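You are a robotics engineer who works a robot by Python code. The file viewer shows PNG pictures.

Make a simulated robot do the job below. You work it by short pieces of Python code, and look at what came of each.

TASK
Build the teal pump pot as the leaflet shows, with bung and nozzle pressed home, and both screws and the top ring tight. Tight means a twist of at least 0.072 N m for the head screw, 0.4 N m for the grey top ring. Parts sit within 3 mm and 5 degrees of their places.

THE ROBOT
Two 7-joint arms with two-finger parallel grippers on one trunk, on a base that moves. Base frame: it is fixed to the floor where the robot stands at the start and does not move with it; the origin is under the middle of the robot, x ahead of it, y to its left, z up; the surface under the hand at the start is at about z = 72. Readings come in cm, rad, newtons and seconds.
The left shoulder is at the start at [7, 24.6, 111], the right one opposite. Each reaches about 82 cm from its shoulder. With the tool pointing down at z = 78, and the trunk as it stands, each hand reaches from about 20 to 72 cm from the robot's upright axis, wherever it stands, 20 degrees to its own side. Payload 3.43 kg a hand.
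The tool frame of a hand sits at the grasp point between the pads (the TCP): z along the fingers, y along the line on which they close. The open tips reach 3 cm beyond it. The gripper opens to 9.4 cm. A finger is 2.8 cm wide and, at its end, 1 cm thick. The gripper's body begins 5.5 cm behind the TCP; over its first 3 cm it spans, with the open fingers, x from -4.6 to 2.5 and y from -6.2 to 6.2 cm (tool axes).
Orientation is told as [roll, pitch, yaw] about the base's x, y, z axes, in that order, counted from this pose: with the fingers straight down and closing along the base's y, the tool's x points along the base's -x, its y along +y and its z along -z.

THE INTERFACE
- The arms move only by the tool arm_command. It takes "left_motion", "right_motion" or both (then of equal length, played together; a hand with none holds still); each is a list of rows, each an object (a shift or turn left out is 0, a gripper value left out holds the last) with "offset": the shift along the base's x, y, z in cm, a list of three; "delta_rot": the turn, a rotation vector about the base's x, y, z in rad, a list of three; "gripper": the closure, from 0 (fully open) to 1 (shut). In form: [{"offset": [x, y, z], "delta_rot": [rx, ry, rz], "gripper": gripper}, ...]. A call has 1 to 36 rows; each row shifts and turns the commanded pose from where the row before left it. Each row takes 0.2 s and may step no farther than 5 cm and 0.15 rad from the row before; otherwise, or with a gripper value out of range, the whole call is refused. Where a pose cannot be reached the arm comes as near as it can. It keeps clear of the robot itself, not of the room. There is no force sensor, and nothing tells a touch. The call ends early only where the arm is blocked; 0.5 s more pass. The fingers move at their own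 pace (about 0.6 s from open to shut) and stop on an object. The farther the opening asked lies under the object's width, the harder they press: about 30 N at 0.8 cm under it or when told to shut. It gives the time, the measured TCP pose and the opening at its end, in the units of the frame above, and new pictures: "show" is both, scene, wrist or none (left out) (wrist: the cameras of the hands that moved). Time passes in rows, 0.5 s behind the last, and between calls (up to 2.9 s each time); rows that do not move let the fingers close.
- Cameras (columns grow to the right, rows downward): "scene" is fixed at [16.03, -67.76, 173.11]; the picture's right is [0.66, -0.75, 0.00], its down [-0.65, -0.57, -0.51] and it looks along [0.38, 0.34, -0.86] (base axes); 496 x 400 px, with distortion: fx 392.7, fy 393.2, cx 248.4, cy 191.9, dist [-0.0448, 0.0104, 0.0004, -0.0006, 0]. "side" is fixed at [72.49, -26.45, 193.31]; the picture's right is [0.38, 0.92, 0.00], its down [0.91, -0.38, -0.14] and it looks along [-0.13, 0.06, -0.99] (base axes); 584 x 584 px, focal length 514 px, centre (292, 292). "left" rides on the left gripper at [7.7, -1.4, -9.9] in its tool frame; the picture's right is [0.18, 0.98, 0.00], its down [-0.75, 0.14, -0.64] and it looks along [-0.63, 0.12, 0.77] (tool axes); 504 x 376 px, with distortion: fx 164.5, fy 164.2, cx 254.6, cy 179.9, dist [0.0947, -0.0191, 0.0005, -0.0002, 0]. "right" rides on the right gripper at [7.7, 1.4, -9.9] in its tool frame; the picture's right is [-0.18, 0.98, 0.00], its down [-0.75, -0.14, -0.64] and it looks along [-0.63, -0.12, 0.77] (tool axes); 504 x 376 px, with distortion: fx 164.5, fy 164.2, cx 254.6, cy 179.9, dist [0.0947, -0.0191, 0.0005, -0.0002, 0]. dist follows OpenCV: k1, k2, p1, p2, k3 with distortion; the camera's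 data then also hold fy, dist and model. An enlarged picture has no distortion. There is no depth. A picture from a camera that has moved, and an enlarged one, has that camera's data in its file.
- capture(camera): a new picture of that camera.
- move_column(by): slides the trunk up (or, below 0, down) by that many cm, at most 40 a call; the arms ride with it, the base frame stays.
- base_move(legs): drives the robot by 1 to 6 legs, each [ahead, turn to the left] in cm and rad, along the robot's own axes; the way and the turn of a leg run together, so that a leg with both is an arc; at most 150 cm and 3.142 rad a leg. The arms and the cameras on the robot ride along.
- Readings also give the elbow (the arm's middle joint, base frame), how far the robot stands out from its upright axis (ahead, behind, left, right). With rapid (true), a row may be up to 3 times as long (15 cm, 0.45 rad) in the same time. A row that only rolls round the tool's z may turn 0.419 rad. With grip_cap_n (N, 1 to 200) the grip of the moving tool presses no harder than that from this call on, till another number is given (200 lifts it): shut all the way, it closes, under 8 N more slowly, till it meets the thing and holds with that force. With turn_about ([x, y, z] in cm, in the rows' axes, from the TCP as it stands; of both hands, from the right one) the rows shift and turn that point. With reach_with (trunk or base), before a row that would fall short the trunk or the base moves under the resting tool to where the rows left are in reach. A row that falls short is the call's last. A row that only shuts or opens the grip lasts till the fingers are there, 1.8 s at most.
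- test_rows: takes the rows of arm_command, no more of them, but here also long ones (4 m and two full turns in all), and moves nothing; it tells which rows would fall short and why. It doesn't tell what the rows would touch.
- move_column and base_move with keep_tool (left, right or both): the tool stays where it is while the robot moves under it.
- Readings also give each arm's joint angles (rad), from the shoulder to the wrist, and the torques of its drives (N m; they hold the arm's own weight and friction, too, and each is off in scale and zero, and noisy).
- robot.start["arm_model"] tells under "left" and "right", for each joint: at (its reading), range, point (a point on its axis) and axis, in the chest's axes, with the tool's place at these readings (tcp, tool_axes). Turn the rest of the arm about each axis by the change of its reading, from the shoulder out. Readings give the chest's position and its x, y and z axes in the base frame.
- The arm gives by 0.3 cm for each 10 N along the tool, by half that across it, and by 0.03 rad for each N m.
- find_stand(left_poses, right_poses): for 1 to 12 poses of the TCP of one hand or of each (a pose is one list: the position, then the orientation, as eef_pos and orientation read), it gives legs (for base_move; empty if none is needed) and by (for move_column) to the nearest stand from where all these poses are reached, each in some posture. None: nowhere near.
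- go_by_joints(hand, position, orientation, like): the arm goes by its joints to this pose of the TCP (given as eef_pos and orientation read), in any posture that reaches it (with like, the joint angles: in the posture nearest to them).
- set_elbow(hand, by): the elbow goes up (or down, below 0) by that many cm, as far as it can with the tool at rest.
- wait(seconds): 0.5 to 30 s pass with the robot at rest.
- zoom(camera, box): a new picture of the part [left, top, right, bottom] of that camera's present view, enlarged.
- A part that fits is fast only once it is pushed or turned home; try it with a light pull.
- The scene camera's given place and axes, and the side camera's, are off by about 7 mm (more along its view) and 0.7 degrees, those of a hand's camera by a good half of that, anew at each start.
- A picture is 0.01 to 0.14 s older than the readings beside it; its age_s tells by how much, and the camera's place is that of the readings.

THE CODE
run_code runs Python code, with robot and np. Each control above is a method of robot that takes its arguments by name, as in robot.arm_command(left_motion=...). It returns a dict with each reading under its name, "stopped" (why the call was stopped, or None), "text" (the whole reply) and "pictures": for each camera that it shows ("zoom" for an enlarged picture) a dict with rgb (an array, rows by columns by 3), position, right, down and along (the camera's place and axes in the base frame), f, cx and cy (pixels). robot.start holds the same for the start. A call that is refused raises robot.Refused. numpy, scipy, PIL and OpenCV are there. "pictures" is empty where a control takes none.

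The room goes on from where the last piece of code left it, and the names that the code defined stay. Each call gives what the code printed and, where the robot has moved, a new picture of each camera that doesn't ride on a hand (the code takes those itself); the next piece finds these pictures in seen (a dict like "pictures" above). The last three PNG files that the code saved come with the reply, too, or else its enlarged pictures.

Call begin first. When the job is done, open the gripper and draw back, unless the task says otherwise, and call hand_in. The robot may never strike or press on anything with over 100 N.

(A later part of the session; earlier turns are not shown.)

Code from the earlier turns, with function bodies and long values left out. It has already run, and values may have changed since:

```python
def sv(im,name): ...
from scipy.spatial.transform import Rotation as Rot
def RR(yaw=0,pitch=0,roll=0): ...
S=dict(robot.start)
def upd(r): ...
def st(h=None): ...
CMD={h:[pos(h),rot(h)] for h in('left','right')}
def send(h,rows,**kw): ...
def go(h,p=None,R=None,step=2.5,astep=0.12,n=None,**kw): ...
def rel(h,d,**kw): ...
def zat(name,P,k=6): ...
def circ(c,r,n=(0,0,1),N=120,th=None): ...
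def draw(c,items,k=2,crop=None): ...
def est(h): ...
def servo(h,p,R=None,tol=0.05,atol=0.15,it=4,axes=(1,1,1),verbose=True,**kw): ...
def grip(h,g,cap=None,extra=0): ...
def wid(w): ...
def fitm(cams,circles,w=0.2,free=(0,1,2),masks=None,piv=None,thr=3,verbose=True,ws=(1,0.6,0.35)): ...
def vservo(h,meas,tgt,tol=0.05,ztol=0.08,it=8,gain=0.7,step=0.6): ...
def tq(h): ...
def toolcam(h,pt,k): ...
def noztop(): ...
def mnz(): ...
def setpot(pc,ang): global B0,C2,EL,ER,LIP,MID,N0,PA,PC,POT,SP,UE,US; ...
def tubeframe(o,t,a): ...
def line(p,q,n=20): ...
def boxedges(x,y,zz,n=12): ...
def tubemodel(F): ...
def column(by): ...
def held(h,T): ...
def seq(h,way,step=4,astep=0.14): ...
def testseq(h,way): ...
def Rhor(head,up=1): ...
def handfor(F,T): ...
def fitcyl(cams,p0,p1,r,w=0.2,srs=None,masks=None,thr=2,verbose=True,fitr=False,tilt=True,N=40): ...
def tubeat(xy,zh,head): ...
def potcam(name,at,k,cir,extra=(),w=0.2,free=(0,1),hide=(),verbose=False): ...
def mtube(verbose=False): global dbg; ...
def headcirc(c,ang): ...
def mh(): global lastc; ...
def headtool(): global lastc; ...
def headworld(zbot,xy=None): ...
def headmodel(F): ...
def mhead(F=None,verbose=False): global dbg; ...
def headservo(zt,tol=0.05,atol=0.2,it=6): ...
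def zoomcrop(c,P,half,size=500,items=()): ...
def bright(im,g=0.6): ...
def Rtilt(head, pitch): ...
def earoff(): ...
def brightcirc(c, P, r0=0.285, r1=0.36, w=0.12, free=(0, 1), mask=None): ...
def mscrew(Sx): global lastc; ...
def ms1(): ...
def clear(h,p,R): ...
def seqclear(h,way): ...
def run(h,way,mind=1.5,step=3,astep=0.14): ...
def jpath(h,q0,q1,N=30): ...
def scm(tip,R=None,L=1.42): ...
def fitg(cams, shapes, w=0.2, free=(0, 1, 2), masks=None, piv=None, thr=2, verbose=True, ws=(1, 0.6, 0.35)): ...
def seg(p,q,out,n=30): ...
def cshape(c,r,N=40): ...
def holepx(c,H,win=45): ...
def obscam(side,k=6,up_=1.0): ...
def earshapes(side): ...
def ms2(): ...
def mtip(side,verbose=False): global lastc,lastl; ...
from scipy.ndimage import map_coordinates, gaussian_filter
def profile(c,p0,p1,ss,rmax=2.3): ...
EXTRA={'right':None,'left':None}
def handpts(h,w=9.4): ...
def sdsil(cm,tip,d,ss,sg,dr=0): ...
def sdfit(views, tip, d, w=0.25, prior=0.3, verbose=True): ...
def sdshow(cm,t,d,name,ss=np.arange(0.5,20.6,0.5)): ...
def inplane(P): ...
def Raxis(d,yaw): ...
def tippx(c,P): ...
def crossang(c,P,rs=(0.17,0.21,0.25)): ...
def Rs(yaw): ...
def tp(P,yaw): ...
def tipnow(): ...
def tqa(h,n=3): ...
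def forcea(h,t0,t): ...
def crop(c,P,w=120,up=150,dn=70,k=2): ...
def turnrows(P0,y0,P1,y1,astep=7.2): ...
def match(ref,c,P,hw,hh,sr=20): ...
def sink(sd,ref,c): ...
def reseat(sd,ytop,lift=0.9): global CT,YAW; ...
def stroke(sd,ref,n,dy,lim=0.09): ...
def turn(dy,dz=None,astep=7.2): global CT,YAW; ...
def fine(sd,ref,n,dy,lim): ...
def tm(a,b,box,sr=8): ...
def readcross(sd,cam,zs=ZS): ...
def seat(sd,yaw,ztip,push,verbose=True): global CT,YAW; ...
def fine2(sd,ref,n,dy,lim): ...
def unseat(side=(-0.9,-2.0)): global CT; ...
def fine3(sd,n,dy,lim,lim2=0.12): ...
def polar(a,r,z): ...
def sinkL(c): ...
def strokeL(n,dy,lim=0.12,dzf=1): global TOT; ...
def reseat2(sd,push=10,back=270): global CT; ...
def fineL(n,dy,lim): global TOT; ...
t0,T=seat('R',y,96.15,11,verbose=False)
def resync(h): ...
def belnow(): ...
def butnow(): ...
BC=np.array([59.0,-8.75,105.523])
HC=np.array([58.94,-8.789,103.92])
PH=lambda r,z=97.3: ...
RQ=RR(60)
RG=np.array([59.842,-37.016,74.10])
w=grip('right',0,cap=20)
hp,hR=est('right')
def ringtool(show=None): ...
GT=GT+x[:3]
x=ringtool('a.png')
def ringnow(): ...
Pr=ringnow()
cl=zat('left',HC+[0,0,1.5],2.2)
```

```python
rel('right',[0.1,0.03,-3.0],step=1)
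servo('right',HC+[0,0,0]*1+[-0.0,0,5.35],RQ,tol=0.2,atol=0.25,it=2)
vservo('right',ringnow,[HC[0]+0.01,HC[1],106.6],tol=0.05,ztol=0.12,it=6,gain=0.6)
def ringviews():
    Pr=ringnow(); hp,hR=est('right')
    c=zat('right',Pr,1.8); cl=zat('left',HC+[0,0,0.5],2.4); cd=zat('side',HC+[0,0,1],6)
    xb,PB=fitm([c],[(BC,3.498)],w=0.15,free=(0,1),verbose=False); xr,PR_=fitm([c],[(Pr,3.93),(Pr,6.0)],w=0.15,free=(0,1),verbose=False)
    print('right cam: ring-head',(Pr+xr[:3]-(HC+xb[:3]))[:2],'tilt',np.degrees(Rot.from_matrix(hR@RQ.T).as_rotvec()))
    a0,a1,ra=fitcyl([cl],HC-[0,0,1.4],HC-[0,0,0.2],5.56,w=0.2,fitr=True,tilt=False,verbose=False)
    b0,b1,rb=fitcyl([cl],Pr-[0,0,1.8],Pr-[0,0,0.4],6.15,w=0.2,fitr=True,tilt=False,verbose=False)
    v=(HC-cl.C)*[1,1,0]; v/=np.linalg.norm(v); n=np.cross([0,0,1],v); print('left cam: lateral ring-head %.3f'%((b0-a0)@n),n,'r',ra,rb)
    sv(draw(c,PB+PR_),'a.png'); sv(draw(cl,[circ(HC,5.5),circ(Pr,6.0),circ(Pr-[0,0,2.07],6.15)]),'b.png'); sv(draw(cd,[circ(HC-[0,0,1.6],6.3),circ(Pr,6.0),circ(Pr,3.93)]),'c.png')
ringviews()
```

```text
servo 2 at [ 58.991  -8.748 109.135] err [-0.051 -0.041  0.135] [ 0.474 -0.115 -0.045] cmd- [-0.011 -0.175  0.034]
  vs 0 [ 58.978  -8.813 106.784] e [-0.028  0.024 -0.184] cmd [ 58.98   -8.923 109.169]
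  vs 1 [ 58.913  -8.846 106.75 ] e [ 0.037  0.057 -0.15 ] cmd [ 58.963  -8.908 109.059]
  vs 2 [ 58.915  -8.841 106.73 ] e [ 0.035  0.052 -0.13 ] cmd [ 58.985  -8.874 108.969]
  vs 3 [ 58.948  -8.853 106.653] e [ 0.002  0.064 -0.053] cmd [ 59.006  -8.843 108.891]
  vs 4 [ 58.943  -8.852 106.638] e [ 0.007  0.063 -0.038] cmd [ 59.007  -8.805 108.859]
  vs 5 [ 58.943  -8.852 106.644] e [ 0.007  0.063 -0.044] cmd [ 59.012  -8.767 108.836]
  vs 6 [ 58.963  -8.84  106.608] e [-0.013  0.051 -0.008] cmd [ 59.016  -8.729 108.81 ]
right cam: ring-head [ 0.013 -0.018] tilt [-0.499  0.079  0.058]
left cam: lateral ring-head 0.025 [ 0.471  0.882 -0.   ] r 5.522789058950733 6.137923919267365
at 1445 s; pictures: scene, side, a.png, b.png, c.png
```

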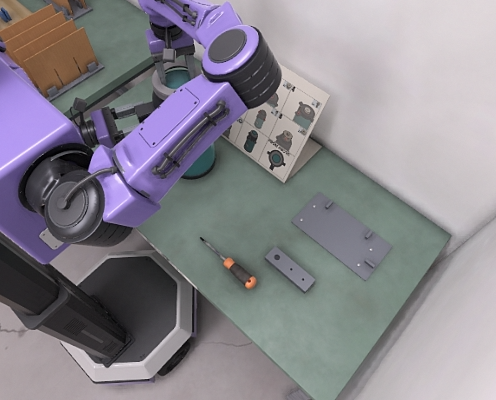

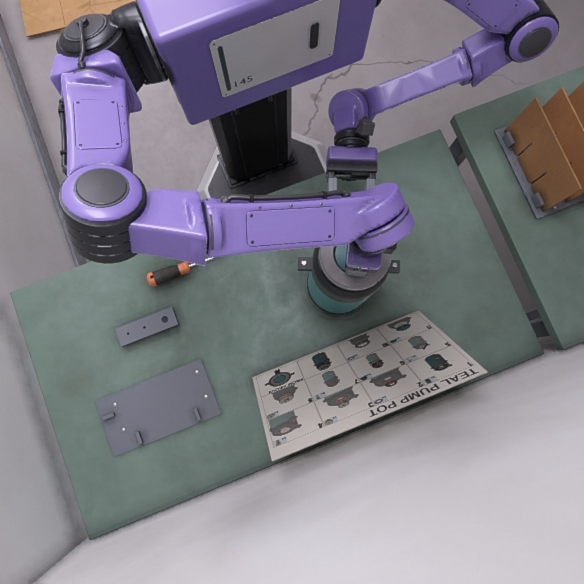

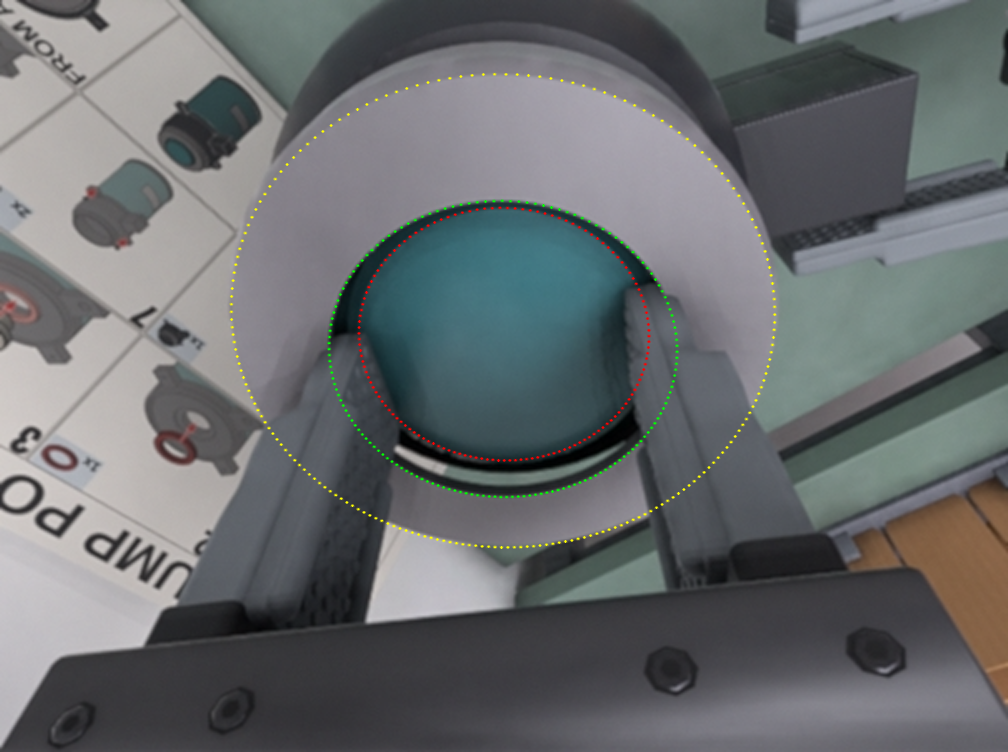

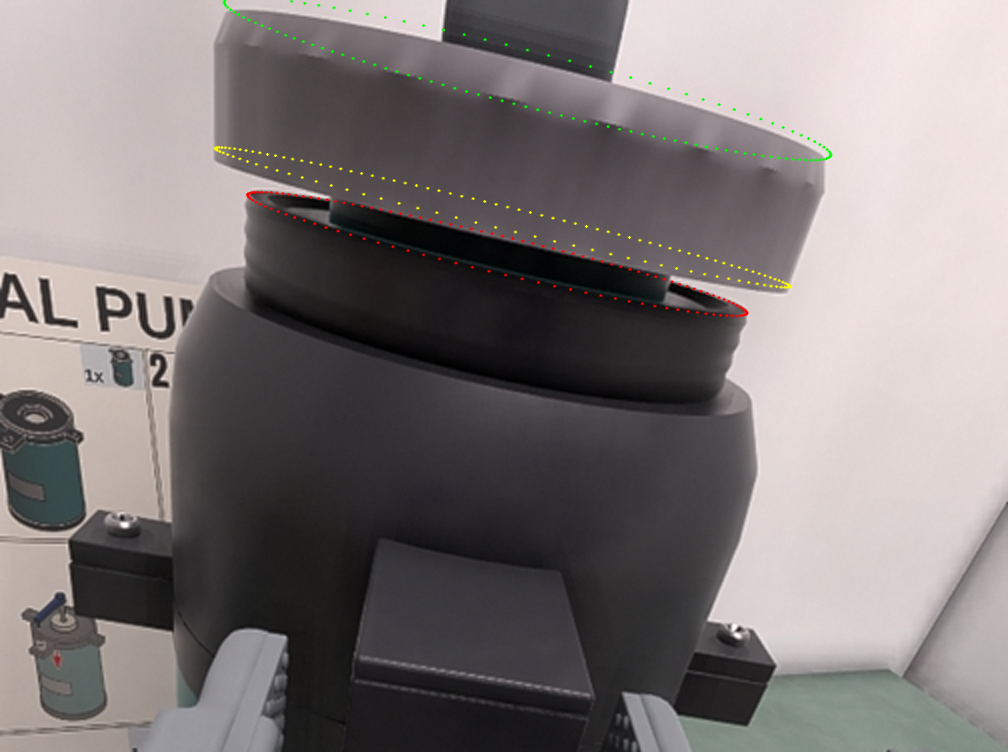

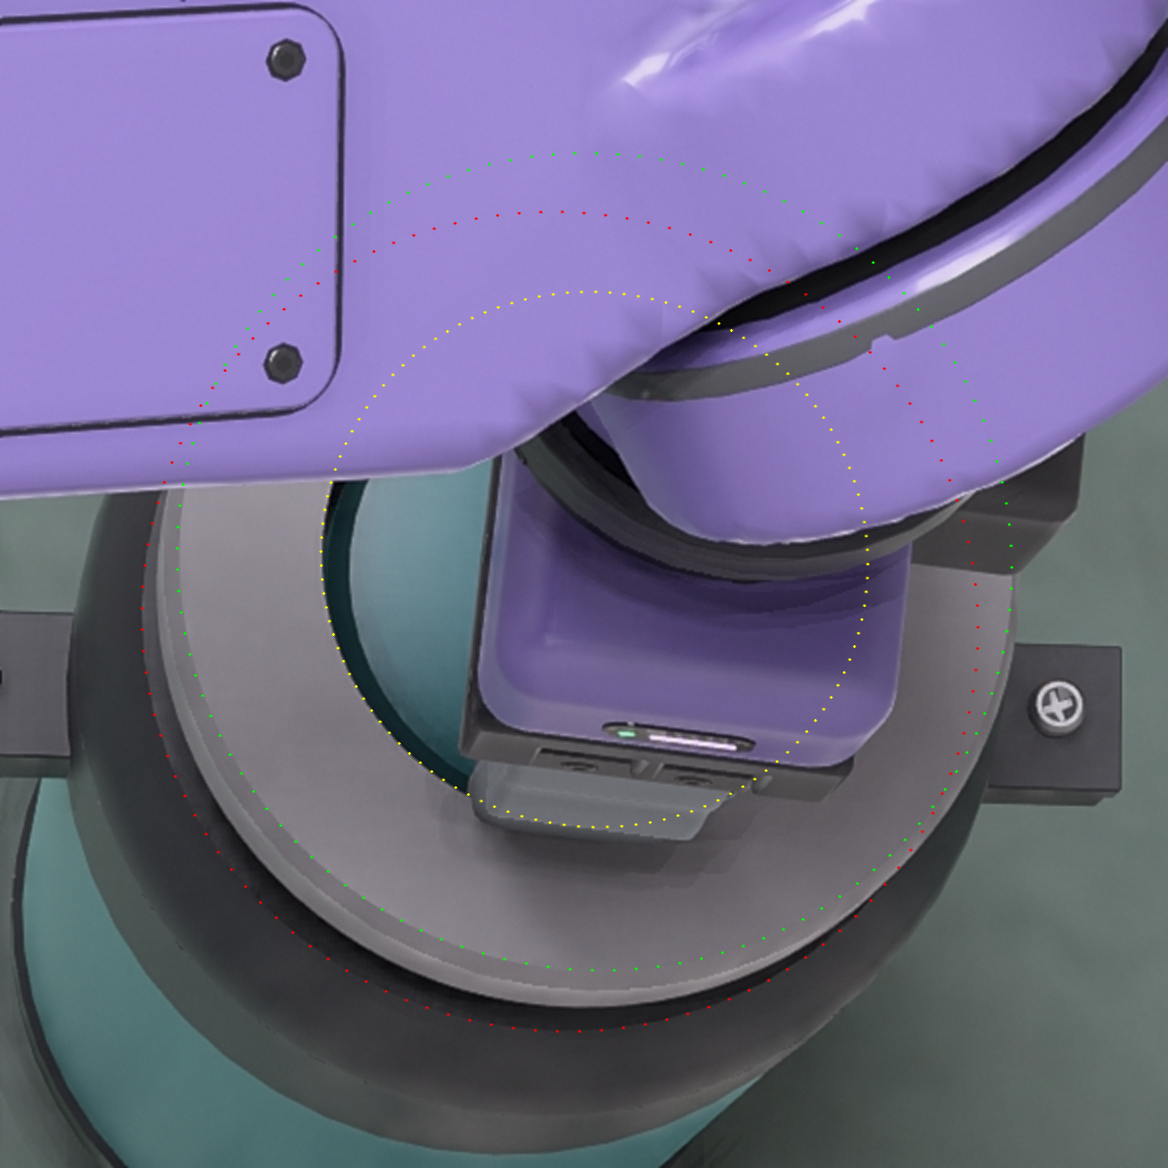

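```python
tb=tqa('right',2)
for k in range(4):
    rel('right',[0,0,-0.09]); F=forcea('right',tb,tqa('right',1)); P=ringnow(); print(P,F.round(1))
    if F[2]>1.5 or P[2]<106.36: break
ringviews()
```

```text
[ 58.885  -8.795 106.335] [-0.1 -0.  -0. ]
right cam: ring-head [-0.009  0.092] tilt [-0.491  0.055  0.059]
left cam: lateral ring-head 0.074 [ 0.471  0.882 -0.   ] r 5.522089186387473 6.140424890294253
at 1449 s; pictures: scene, side, a.png, b.png, c.png
```

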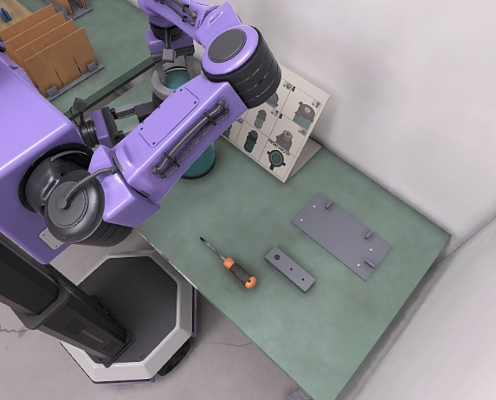

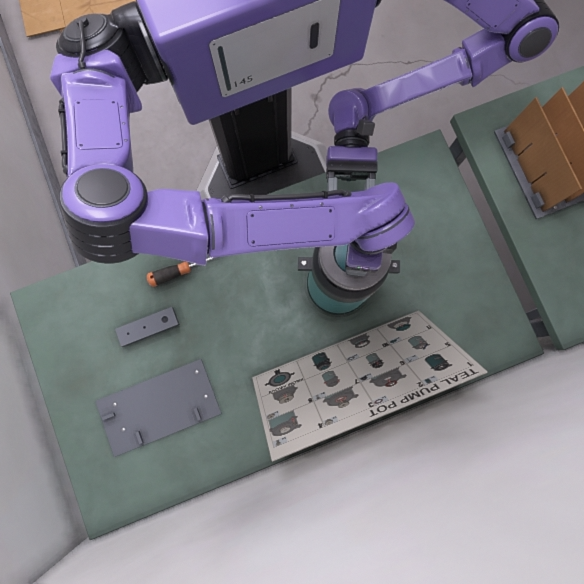

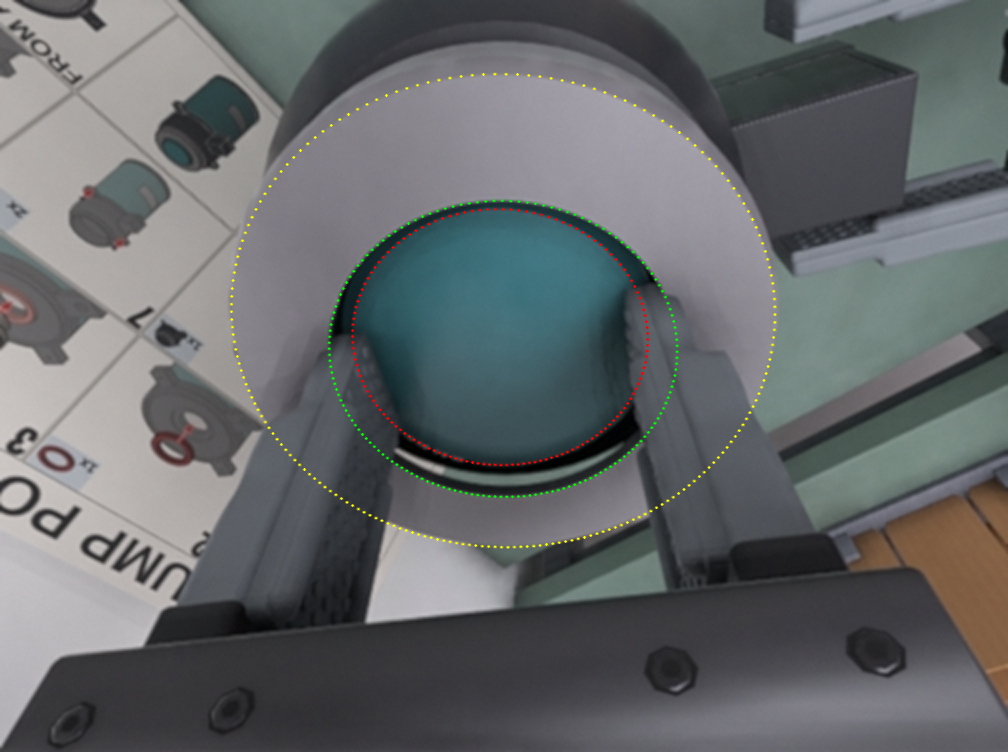

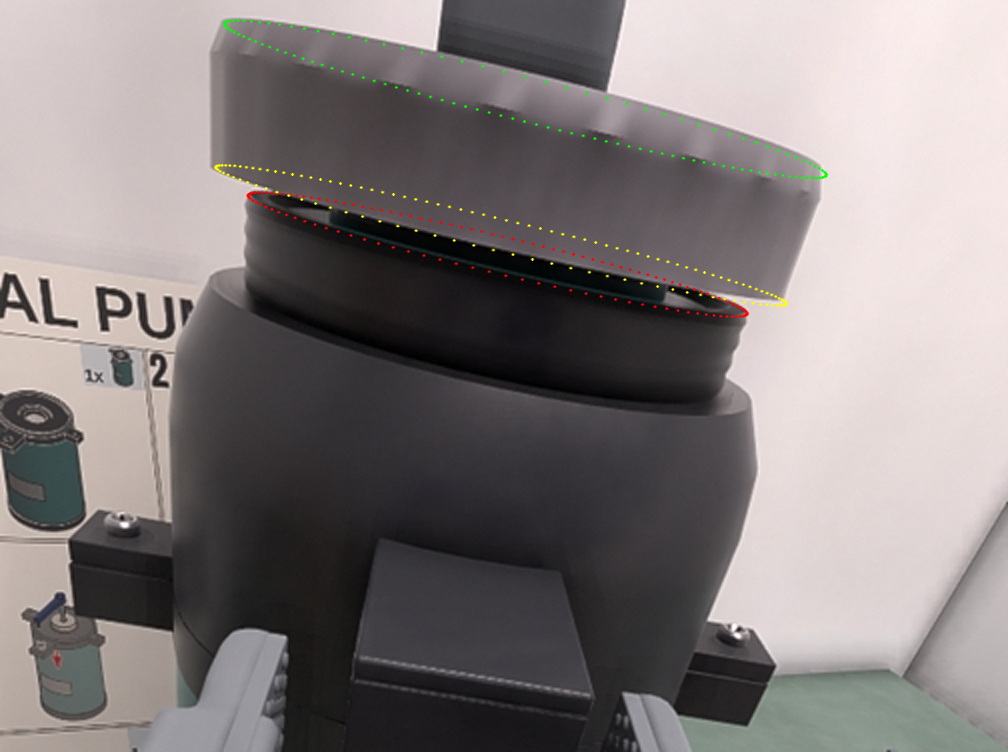

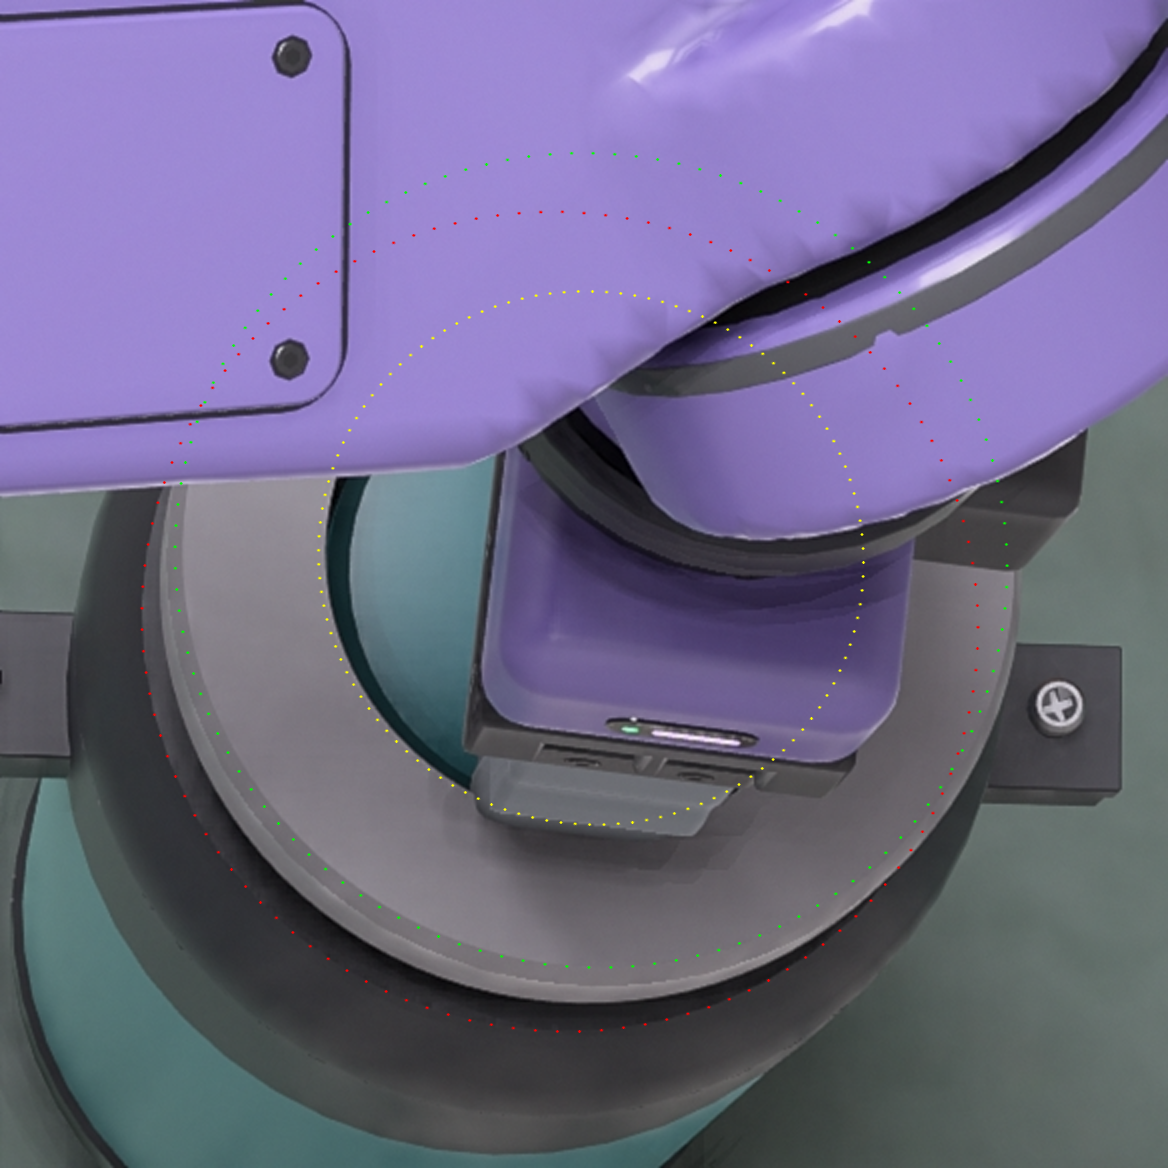

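```python
def ringoff():
    Pr=ringnow(); c=zat('right',Pr,1.8); cl=zat('left',HC+[0,0,0.5],2.4)
    xb,PB=fitm([c],[(BC,3.498)],w=0.15,free=(0,1),verbose=False); xr,PR_=fitm([c],[(Pr,3.93),(Pr,6.0)],w=0.15,free=(0,1),verbose=False)
    d=(Pr+xr[:3]-(HC+xb[:3]))*[1,1,0]
    a0,a1,ra=fitcyl([cl],HC-[0,0,1.4],HC-[0,0,0.2],5.53,w=0.2,fitr=True,tilt=False,verbose=False)
    b0,b1,rb=fitcyl([cl],Pr-[0,0,1.8],Pr-[0,0,0.4],6.14,w=0.2,fitr=True,tilt=False,verbose=False)
    n=np.array([0.471,0.882,0]); d=d+n*((b0-a0)@n-d@n)*0.7
    return d,Pr[2]
for k in range(6):
    d,zr=ringoff(); print(d,zr)
    if np.linalg.norm(d)<0.04 and zr<106.45: break
    rel('right',-0.8*d+[0,0,np.clip(106.35-zr,-0.05,0.05)])
print(grip('right',wid(5.0),cap=20)); EXTRA['right']=None
upd(robot.wait(seconds=0.5))
cl=zat('left',HC+[0,0,0.5],2.4); sv(draw(cl,[circ(HC,5.5)]),'b.png')
rel('right',[0,0,3],step=1)
c=zat('right',BC,1.8); sv(draw(c,[circ(BC,3.5)]),'a.png')
```

```text
[-0.007  0.089  0.   ] 106.33555434031736
[ 0.001 -0.03   0.   ] 106.39455787509183
4.89
at 1456 s; pictures: scene, side, b.png, a.png
```

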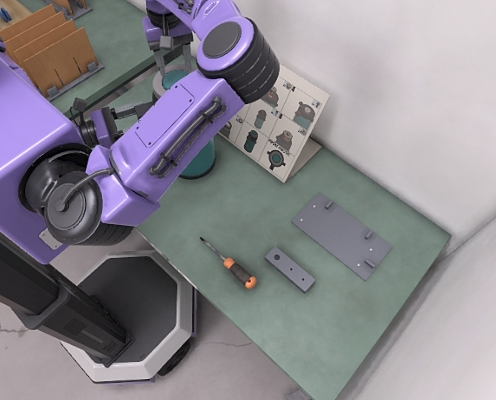

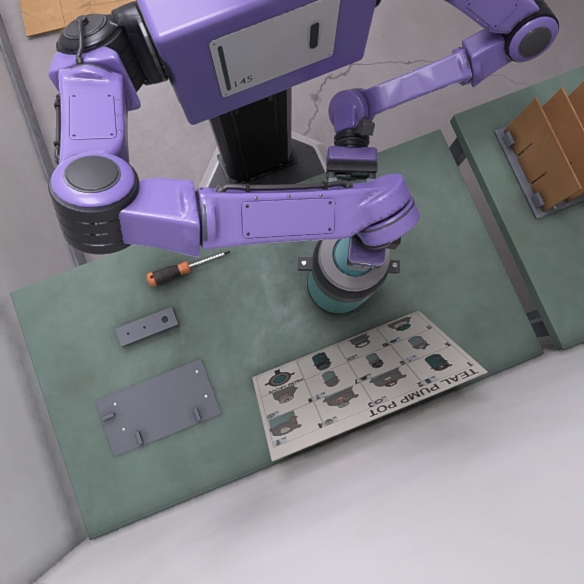

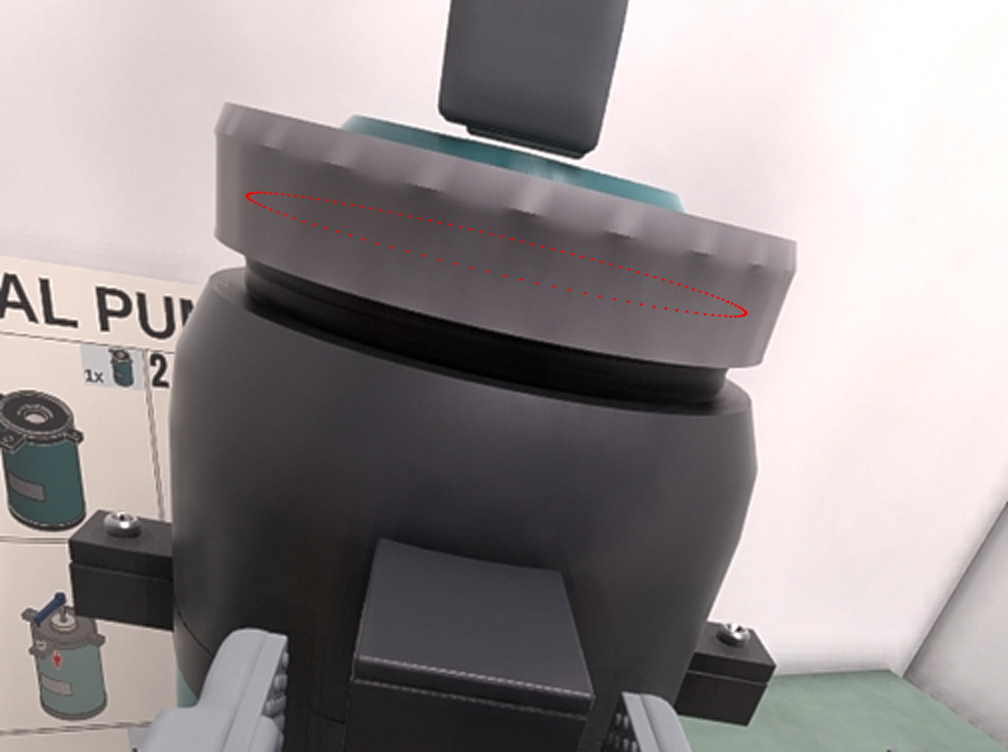

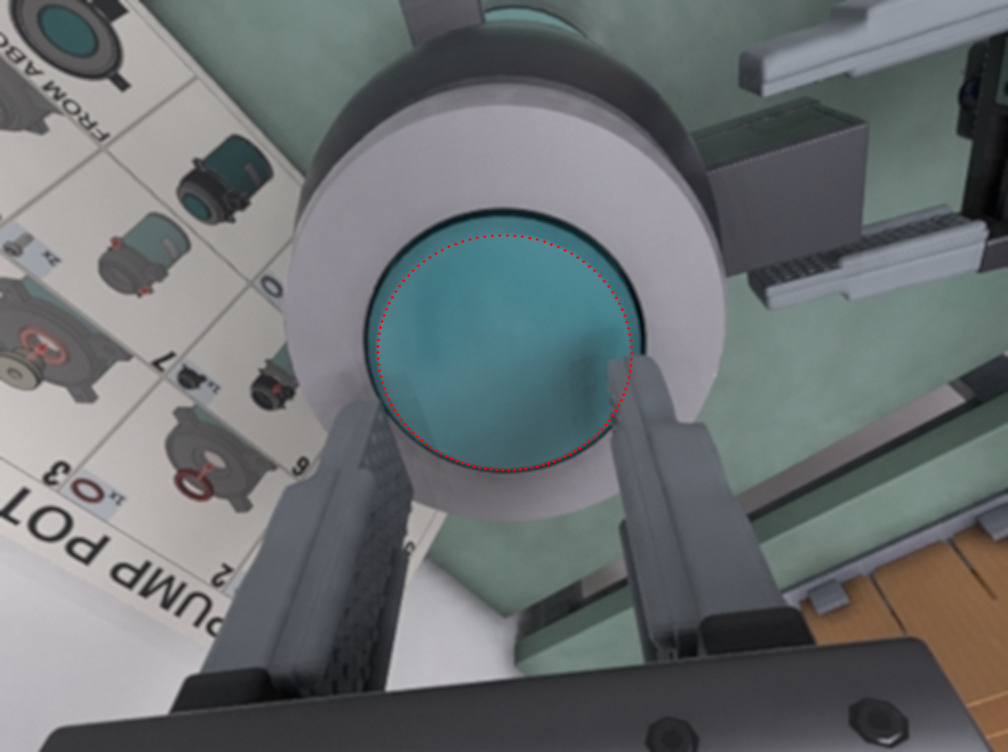

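```python
def ringgap(save=None):
    cl=zat('left',HC+[0,0,-0.6],3.0); g=gaussian_filter(cl.rgb.astype(float).mean(2),0.7)
    v=(cl.C-HC)*[1,1,0]; a0=np.arctan2(v[1],v[0]); zs=np.arange(101.7,104.2,0.01); out=[]
    for da in (-45,0,45):
        pr=0
        for a in a0+np.radians(da+np.arange(-12,13,3)):
            P=np.c_[HC[0]+6.15*np.cos(a)+0*zs,HC[1]+6.15*np.sin(a)+0*zs,zs]; U=cl.proj(P); pr=pr+map_coordinates(g,[U[:,1],U[:,0]],order=1)
        d=np.gradient(pr); out.append(zs[d.argmax()])
    if save: sv(draw(cl,[circ([HC[0],HC[1],out[1]],6.15,N=40),circ([HC[0],HC[1],102.3],6.3,N=40)]),save)
    return np.round(out,2)
print(ringgap('b.png'))
c=zat('right',BC,1.8); x,PP=fitm([c],[(np.array([HC[0],HC[1],105.1]),3.93),(np.array([HC[0],HC[1],105.1]),6.0)],w=0.25,free=(0,1,2,3,4)); RTOP=105.1+x[2]; print(RTOP)
grip('right',0,cap=200)
YAW=220.
run('right',[([HC[0],HC[1],111.5],RR(140)),([HC[0],HC[1],111.5],RR(YAW))])
servo('right',[HC[0],HC[1],RTOP+3.06+0.6],RR(YAW),tol=0.1,atol=0.3,it=3)
c=zat('right',BC,1.6); sv(draw(c,[circ([HC[0],HC[1],RTOP],6.0),circ([HC[0],HC[1],RTOP],3.93)]),'a.png'); st('right')
```

```text
[102.84 103.18 103.18]
fitm d [-0.016 -0.05   0.183] deg [-0.199  0.188  0.   ] n [142, 146] med px 0.14
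105.28296834161377
{'pot': 2.6, 'leaf': 24.4, 'table': 36.5, 'wall': 21.1} every row is in reach
servo 3 at [ 59.007  -8.716 108.965] err [-0.067 -0.073 -0.022] [ 0.218 -0.042 -0.097] cmd- [ 0.142 -0.04  -0.092]
right [ 59.    -8.66 109.  ] [   0.11   -0.11 -139.92] w 9.38 q [ 1.468  0.293  1.787  1.698 -0.86  -2.213 -1.67 ] tq [15.33 -1.03  8.23  0.16  0.03 -0.07 -0.06] elb [50.06, -40.36, 121.51]
at 1463 s; pictures: scene, side, b.png, a.png
```

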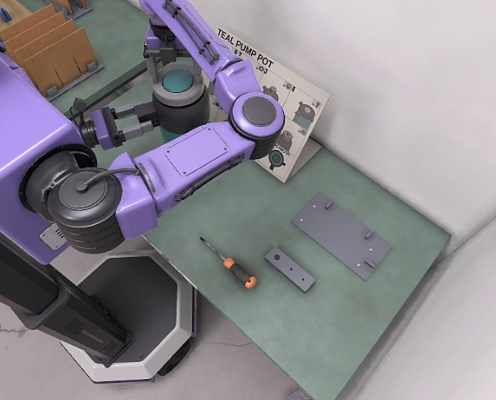

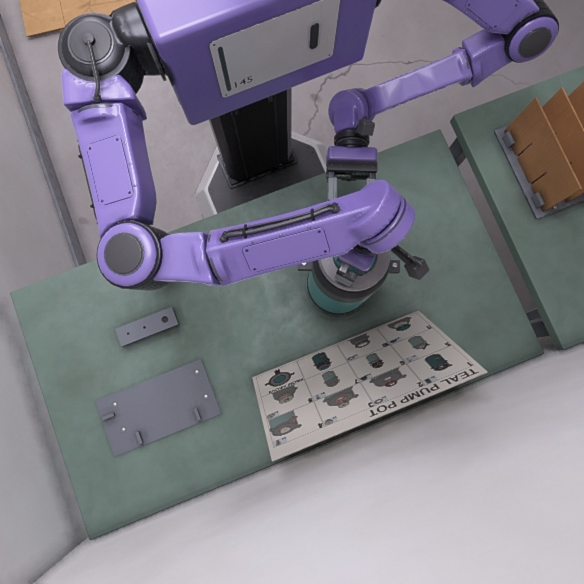

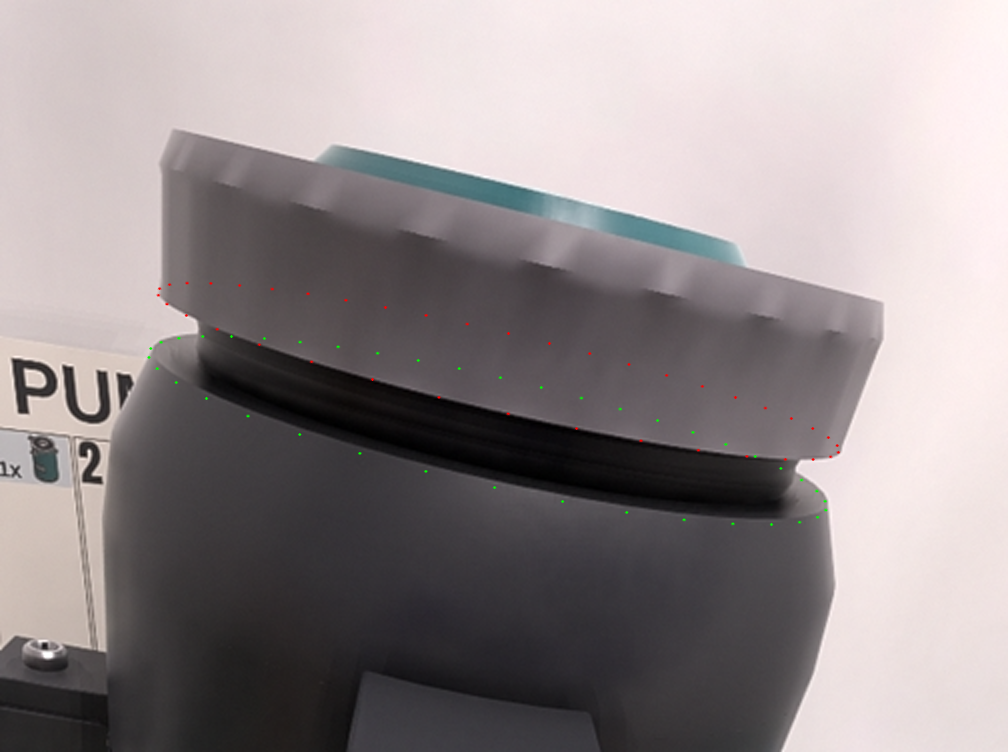

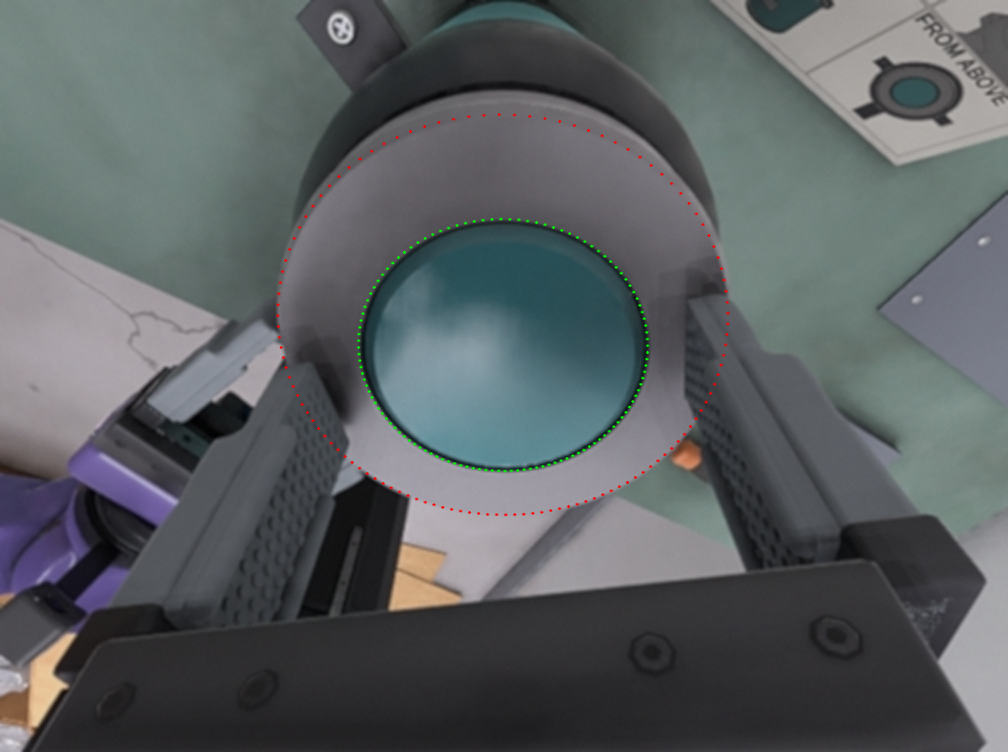

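```python
def ringz():
    cl=zat('left',HC+[0,0,-0.6],3.0); g=gaussian_filter(cl.rgb.astype(float).mean(2),0.7)
    v=(cl.C-HC)*[1,1,0]; a0=np.arctan2(v[1],v[0]); zs=np.arange(103.9,105.45,0.01)
    # top edge of the ring, at both sides against the wall
    out=[]
    for da in (-62,62):
        pr=0
        for a in a0+np.radians(da+np.arange(-6,7,3)):
            P=np.c_[HC[0]+6.0*np.cos(a)+0*zs,HC[1]+6.0*np.sin(a)+0*zs,zs]; U=cl.proj(P); pr=pr+map_coordinates(g,[U[:,1],U[:,0]],order=1)
        out.append(zs[np.gradient(pr).argmax()])
    zs=np.arange(102.2,103.6,0.01); pr=0
    for a in a0+np.radians(np.arange(-10,40,3)):
        P=np.c_[HC[0]+6.15*np.cos(a)+0*zs,HC[1]+6.15*np.sin(a)+0*zs,zs]; U=cl.proj(P); pr=pr+map_coordinates(g,[U[:,1],U[:,0]],order=1)
    return np.round(out,2),round(zs[np.gradient(pr).argmax()],2),cl
def press(push):
    tb=tqa('right',3); z0=est('right')[0][2]-CMD['right'][0][2]
    for k in range(14):
        rel('right',[0,0,-0.25 if k<2 else -0.15]); F=forcea('right',tb,tqa('right',1)); hp=est('right')[0]; gv=hp[2]-CMD['right'][0][2]-z0
        if F[2]>push or gv>push*0.03+0.3: break
    print('pressed',hp,'give %.2f'%gv,F.round(1)); return tb,hp[2]-CMD['right'][0][2]
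def rturn(dy,dz=0,astep=8):
    global YAW
    n=int(np.ceil(abs(dy)/astep-1e-6)); send('right',[{'offset':[0,0,dz/n],'delta_rot':[0,0,np.radians(dy)/n]}]*n); YAW+=dy
RT=0; ims=[]
def rstroke(n,dy,lim,pitch=0.4):
    global RT
    for k in range(n):
        rturn(dy,dy/360*pitch); ta=tq('right')[6]; RT-=dy; t=tqa('right',1); hp,hR=est('right'); a,b,cl=ringz(); gv=hp[2]-CMD['right'][0][2]
        print('%.0f tot %.0f'%(YAW,RT),hp,'give %.2f'%(gv-G0),'F',forcea('right',t0,t).round(1),'t7 %.2f %.2f'%(ta,t[6]),'top',a,'bot',b)
        ims.append(cl.rgb[30:330,60:460])
        if ta>lim: print('torque!'); return True
        if abs(gv-G0)>0.15: rel('right',[0,0,0.7*(gv-G0)])
    return False
t0,G0=press(13); print(ringz()[:2])
hit=rstroke(4,-30,0.35)
sv(np.vstack([np.hstack(ims[:2]),np.hstack(ims[2:4])]),'a.png')
```

```text
pressed [ 58.992  -8.69  108.3  ] give 0.75 [ 1.9 -1.  17.5]
(array([105.32, 105.32]), np.float64(103.22))
190 tot 30 [ 59.013  -8.923 108.252] give -0.01 F [ 1.5 -1.4 17.5] t7 0.07 0.04 top [105.28 105.29] bot 103.19
160 tot 60 [ 59.076  -8.797 108.28 ] give 0.05 F [-0.1 -4.6 15.3] t7 0.09 0.04 top [105.25 105.26] bot 103.15
130 tot 90 [ 59.031  -8.973 108.177] give -0.02 F [-0.2 -6.6 15.5] t7 0.09 0.04 top [105.24 105.25] bot 103.15
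100 tot 120 [ 58.964  -9.04  108.156] give -0.01 F [-2.8 -6.7 15. ] t7 0.09 0.08 top [105.2  105.21] bot 103.13
at 1480 s; pictures: scene, side, a.png
```

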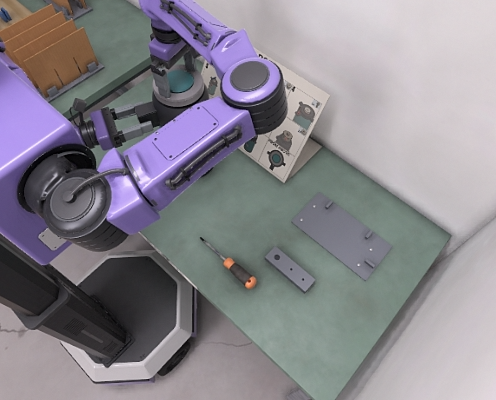

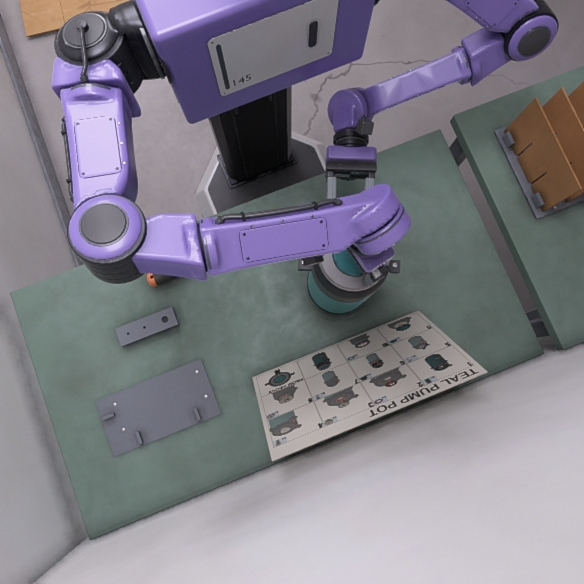

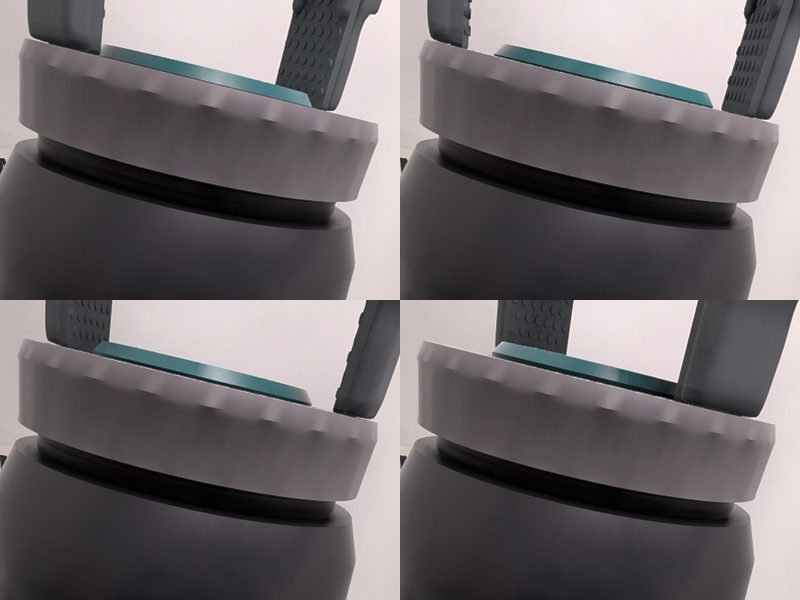

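```python
def rreseat(yaw,push):
    global YAW,t0,G0
    zc=est('right')[0][2]; rel('right',[0,0,G0+0.9],step=0.5)
    rturn(yaw-YAW,0,astep=8.4); resync('right')
    tg=np.array([HC[0]-0.02,HC[1]-0.02,zc+0.5])
    for k in range(5):
        hp,hR=est('right'); e=tg-hp; er=Rot.from_matrix(RR(yaw)@hR.T).as_rotvec()
        if np.linalg.norm(e[:2])<0.08 and abs(e[2])<0.15 and np.degrees(np.linalg.norm(er[:2]))<0.35: break
        g=1 if k==0 else 0.6
        go('right',CMD['right'][0]+g*e,Rot.from_rotvec(g*er).as_matrix()@CMD['right'][1],step=0.4)
    t0,G0=press(push)
ims=[]
for s in range(3):
    rreseat(210,11); hit=rstroke(3,-45,0.3)
    if hit: break
sv(np.vstack([np.hstack(ims[:2]),np.hstack(ims[-2:])]),'a.png')
```

```text
pressed [ 58.988  -8.914 108.173] give 0.51 [ 0.2 -4.9 11.8]
165 tot 165 [ 58.851  -8.956 108.112] give -0.01 F [-0.2 -1.7 10.8] t7 0.09 0.07 top [105.22 105.22] bot 103.11
120 tot 210 [ 58.793  -8.919 108.052] give -0.02 F [-0.8 -0.2 10.9] t7 0.06 0.05 top [105.16 105.17] bot 103.06
75 tot 255 [ 58.773  -8.802 108.009] give -0.01 F [-2.6 -1.1 12.7] t7 0.10 0.05 top [105.08 105.08] bot 102.99
pressed [ 58.939  -8.775 107.964] give 0.38 [ 2.8  1.  11.4]
165 tot 300 [ 59.088  -8.83  107.911] give -0.00 F [-1.2 -3.5 10.3] t7 0.10 0.07 top [105.07 105.05] bot 102.94
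120 tot 345 [ 59.014  -8.805 107.874] give 0.01 F [ 0.  -6.1 10.7] t7 0.11 0.08 top [105.01 105.08] bot 102.92
75 tot 390 [ 58.953  -8.926 107.836] give 0.02 F [-1.5 -7.4 11.6] t7 0.09 0.06 top [104.97 105.04] bot 102.89
pressed [ 59.025  -8.747 107.823] give 0.49 [ 1.6 -2.1 14. ]
165 tot 435 [ 59.035  -8.89  107.829] give 0.06 F [ 1.6 -4.3 13.1] t7 0.10 0.05 top [104.95 104.92] bot 102.81
120 tot 480 [ 58.989  -8.886 107.785] give 0.06 F [-2.5 -6.5 12.6] t7 0.10 0.05 top [104.88 104.97] bot 102.8
75 tot 525 [ 58.757  -9.03  107.681] give 0.01 F [-5.7 -4.3 11.6] t7 0.11 0.04 top [104.72 104.76] bot 102.63
at 1542 s; pictures: scene, side, a.png
```

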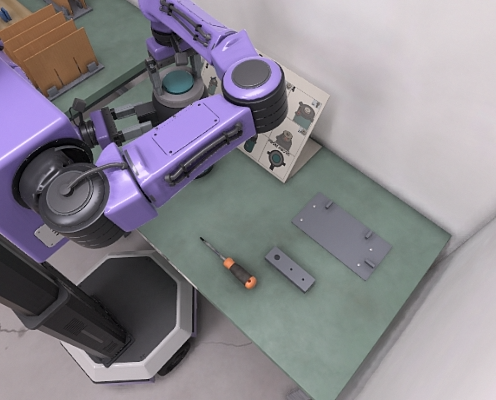

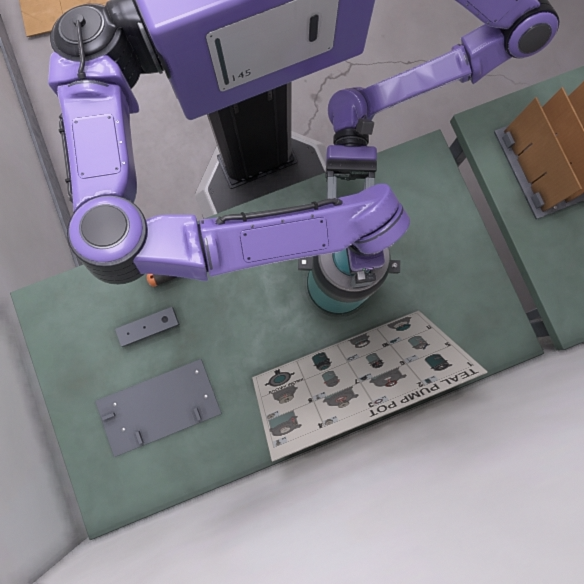

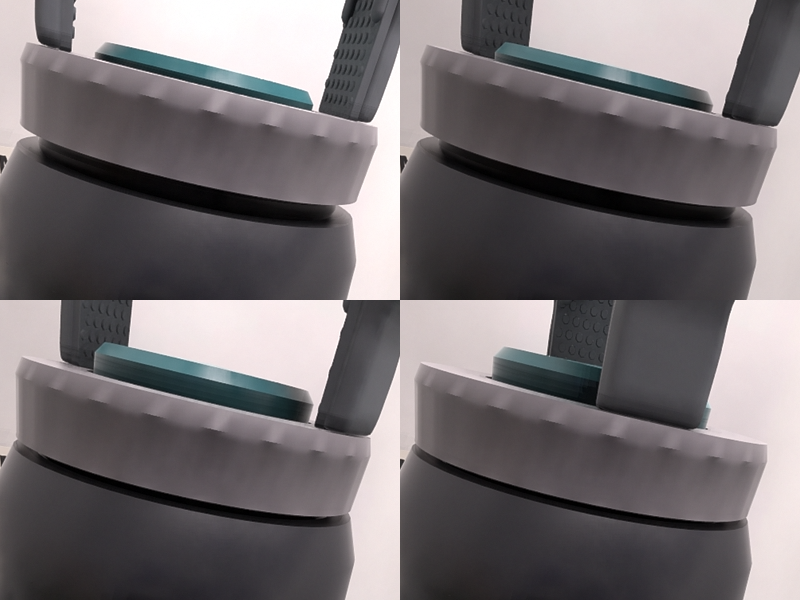

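```python
def rreseat(yaw,push):
    global YAW,t0,G0,HC
    zc=est('right')[0][2]; rel('right',[0,0,G0+0.9],step=0.5)
    rturn(yaw-YAW,0,astep=8.4); resync('right')
    Pr=np.array([HC[0],HC[1],zc-3.06+0.03]); c=zat('right',Pr,1.7); x,PP=fitm([c],[(Pr,3.93),(Pr,6.0)],w=0.3,free=(0,1,2),verbose=False); print('ring at',Pr+x[:3])
    HC[:2]=(Pr+x[:3])[:2]
    tg=np.array([HC[0],HC[1],zc+0.5])
    for k in range(6):
        hp,hR=est('right'); e=tg-hp; er=Rot.from_matrix(RR(yaw)@hR.T).as_rotvec()
        if np.linalg.norm(e[:2])<0.08 and abs(e[2])<0.15 and np.degrees(np.linalg.norm(er[:2]))<0.35: break
        g=1 if k==0 else 0.6
        go('right',CMD['right'][0]+g*e,Rot.from_rotvec(g*er).as_matrix()@CMD['right'][1],step=0.4)
    t0,G0=press(push)
ims=[]
rreseat(170,14); hit=rstroke(3,-30,0.3)
if not hit:
    rreseat(170,16); hit=rstroke(6,-15,0.3)
sv(np.vstack([np.hstack(ims[:2]),np.hstack(ims[-2:])]),'a.png')
```

```text
ring at [ 58.767  -8.779 104.795]
pressed [ 58.681  -8.791 107.8  ] give 0.83 [ 0.6 -0.2 17.3]
140 tot 555 [ 58.647  -8.675 107.645] give -0.12 F [-1.8 -3.5 16.5] t7 0.08 0.06 top [104.69 104.76] bot 102.61
110 tot 585 [ 58.768  -8.643 107.597] give -0.14 F [-0.5 -0.  17.1] t7 0.10 0.05 top [104.67 104.68] bot 102.58
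80 tot 615 [ 58.77   -8.64  107.551] give -0.15 F [ 2.2  2.5 17. ] t7 0.08 0.05 top [104.67 104.7 ] bot 102.59
ring at [ 58.639  -8.743 104.805]
pressed [ 58.57   -8.835 107.564] give 0.58 [ 0.2  0.2 16.8]
155 tot 630 [ 58.688  -8.693 107.634] give 0.09 F [ 1.6 -2.6 14.9] t7 0.09 0.02 top [104.69 104.72] bot 102.58
140 tot 645 [ 58.657  -8.742 107.506] give -0.02 F [ 2.1 -0.1 14. ] t7 0.09 0.04 top [104.69 104.68] bot 102.54
125 tot 660 [ 58.719  -8.731 107.564] give 0.05 F [ 2.5  2.6 16.3] t7 0.05 0.05 top [104.58 104.67] bot 102.52
110 tot 675 [ 58.728  -8.677 107.558] give 0.06 F [ 1.9 -0.1 13.9] t7 0.10 0.05 top [104.55 104.59] bot 102.5
95 tot 690 [ 58.84   -8.648 107.515] give 0.03 F [ 3.4  1.4 14.4] t7 0.10 0.05 top [104.54 104.58] bot 102.49
80 tot 705 [ 58.929  -8.626 107.5  ] give 0.04 F [ 2.5 -2.  12.8] t7 0.32 0.28 top [104.54 104.56] bot 102.48
torque!
at 1585 s; pictures: scene, side, a.png
```

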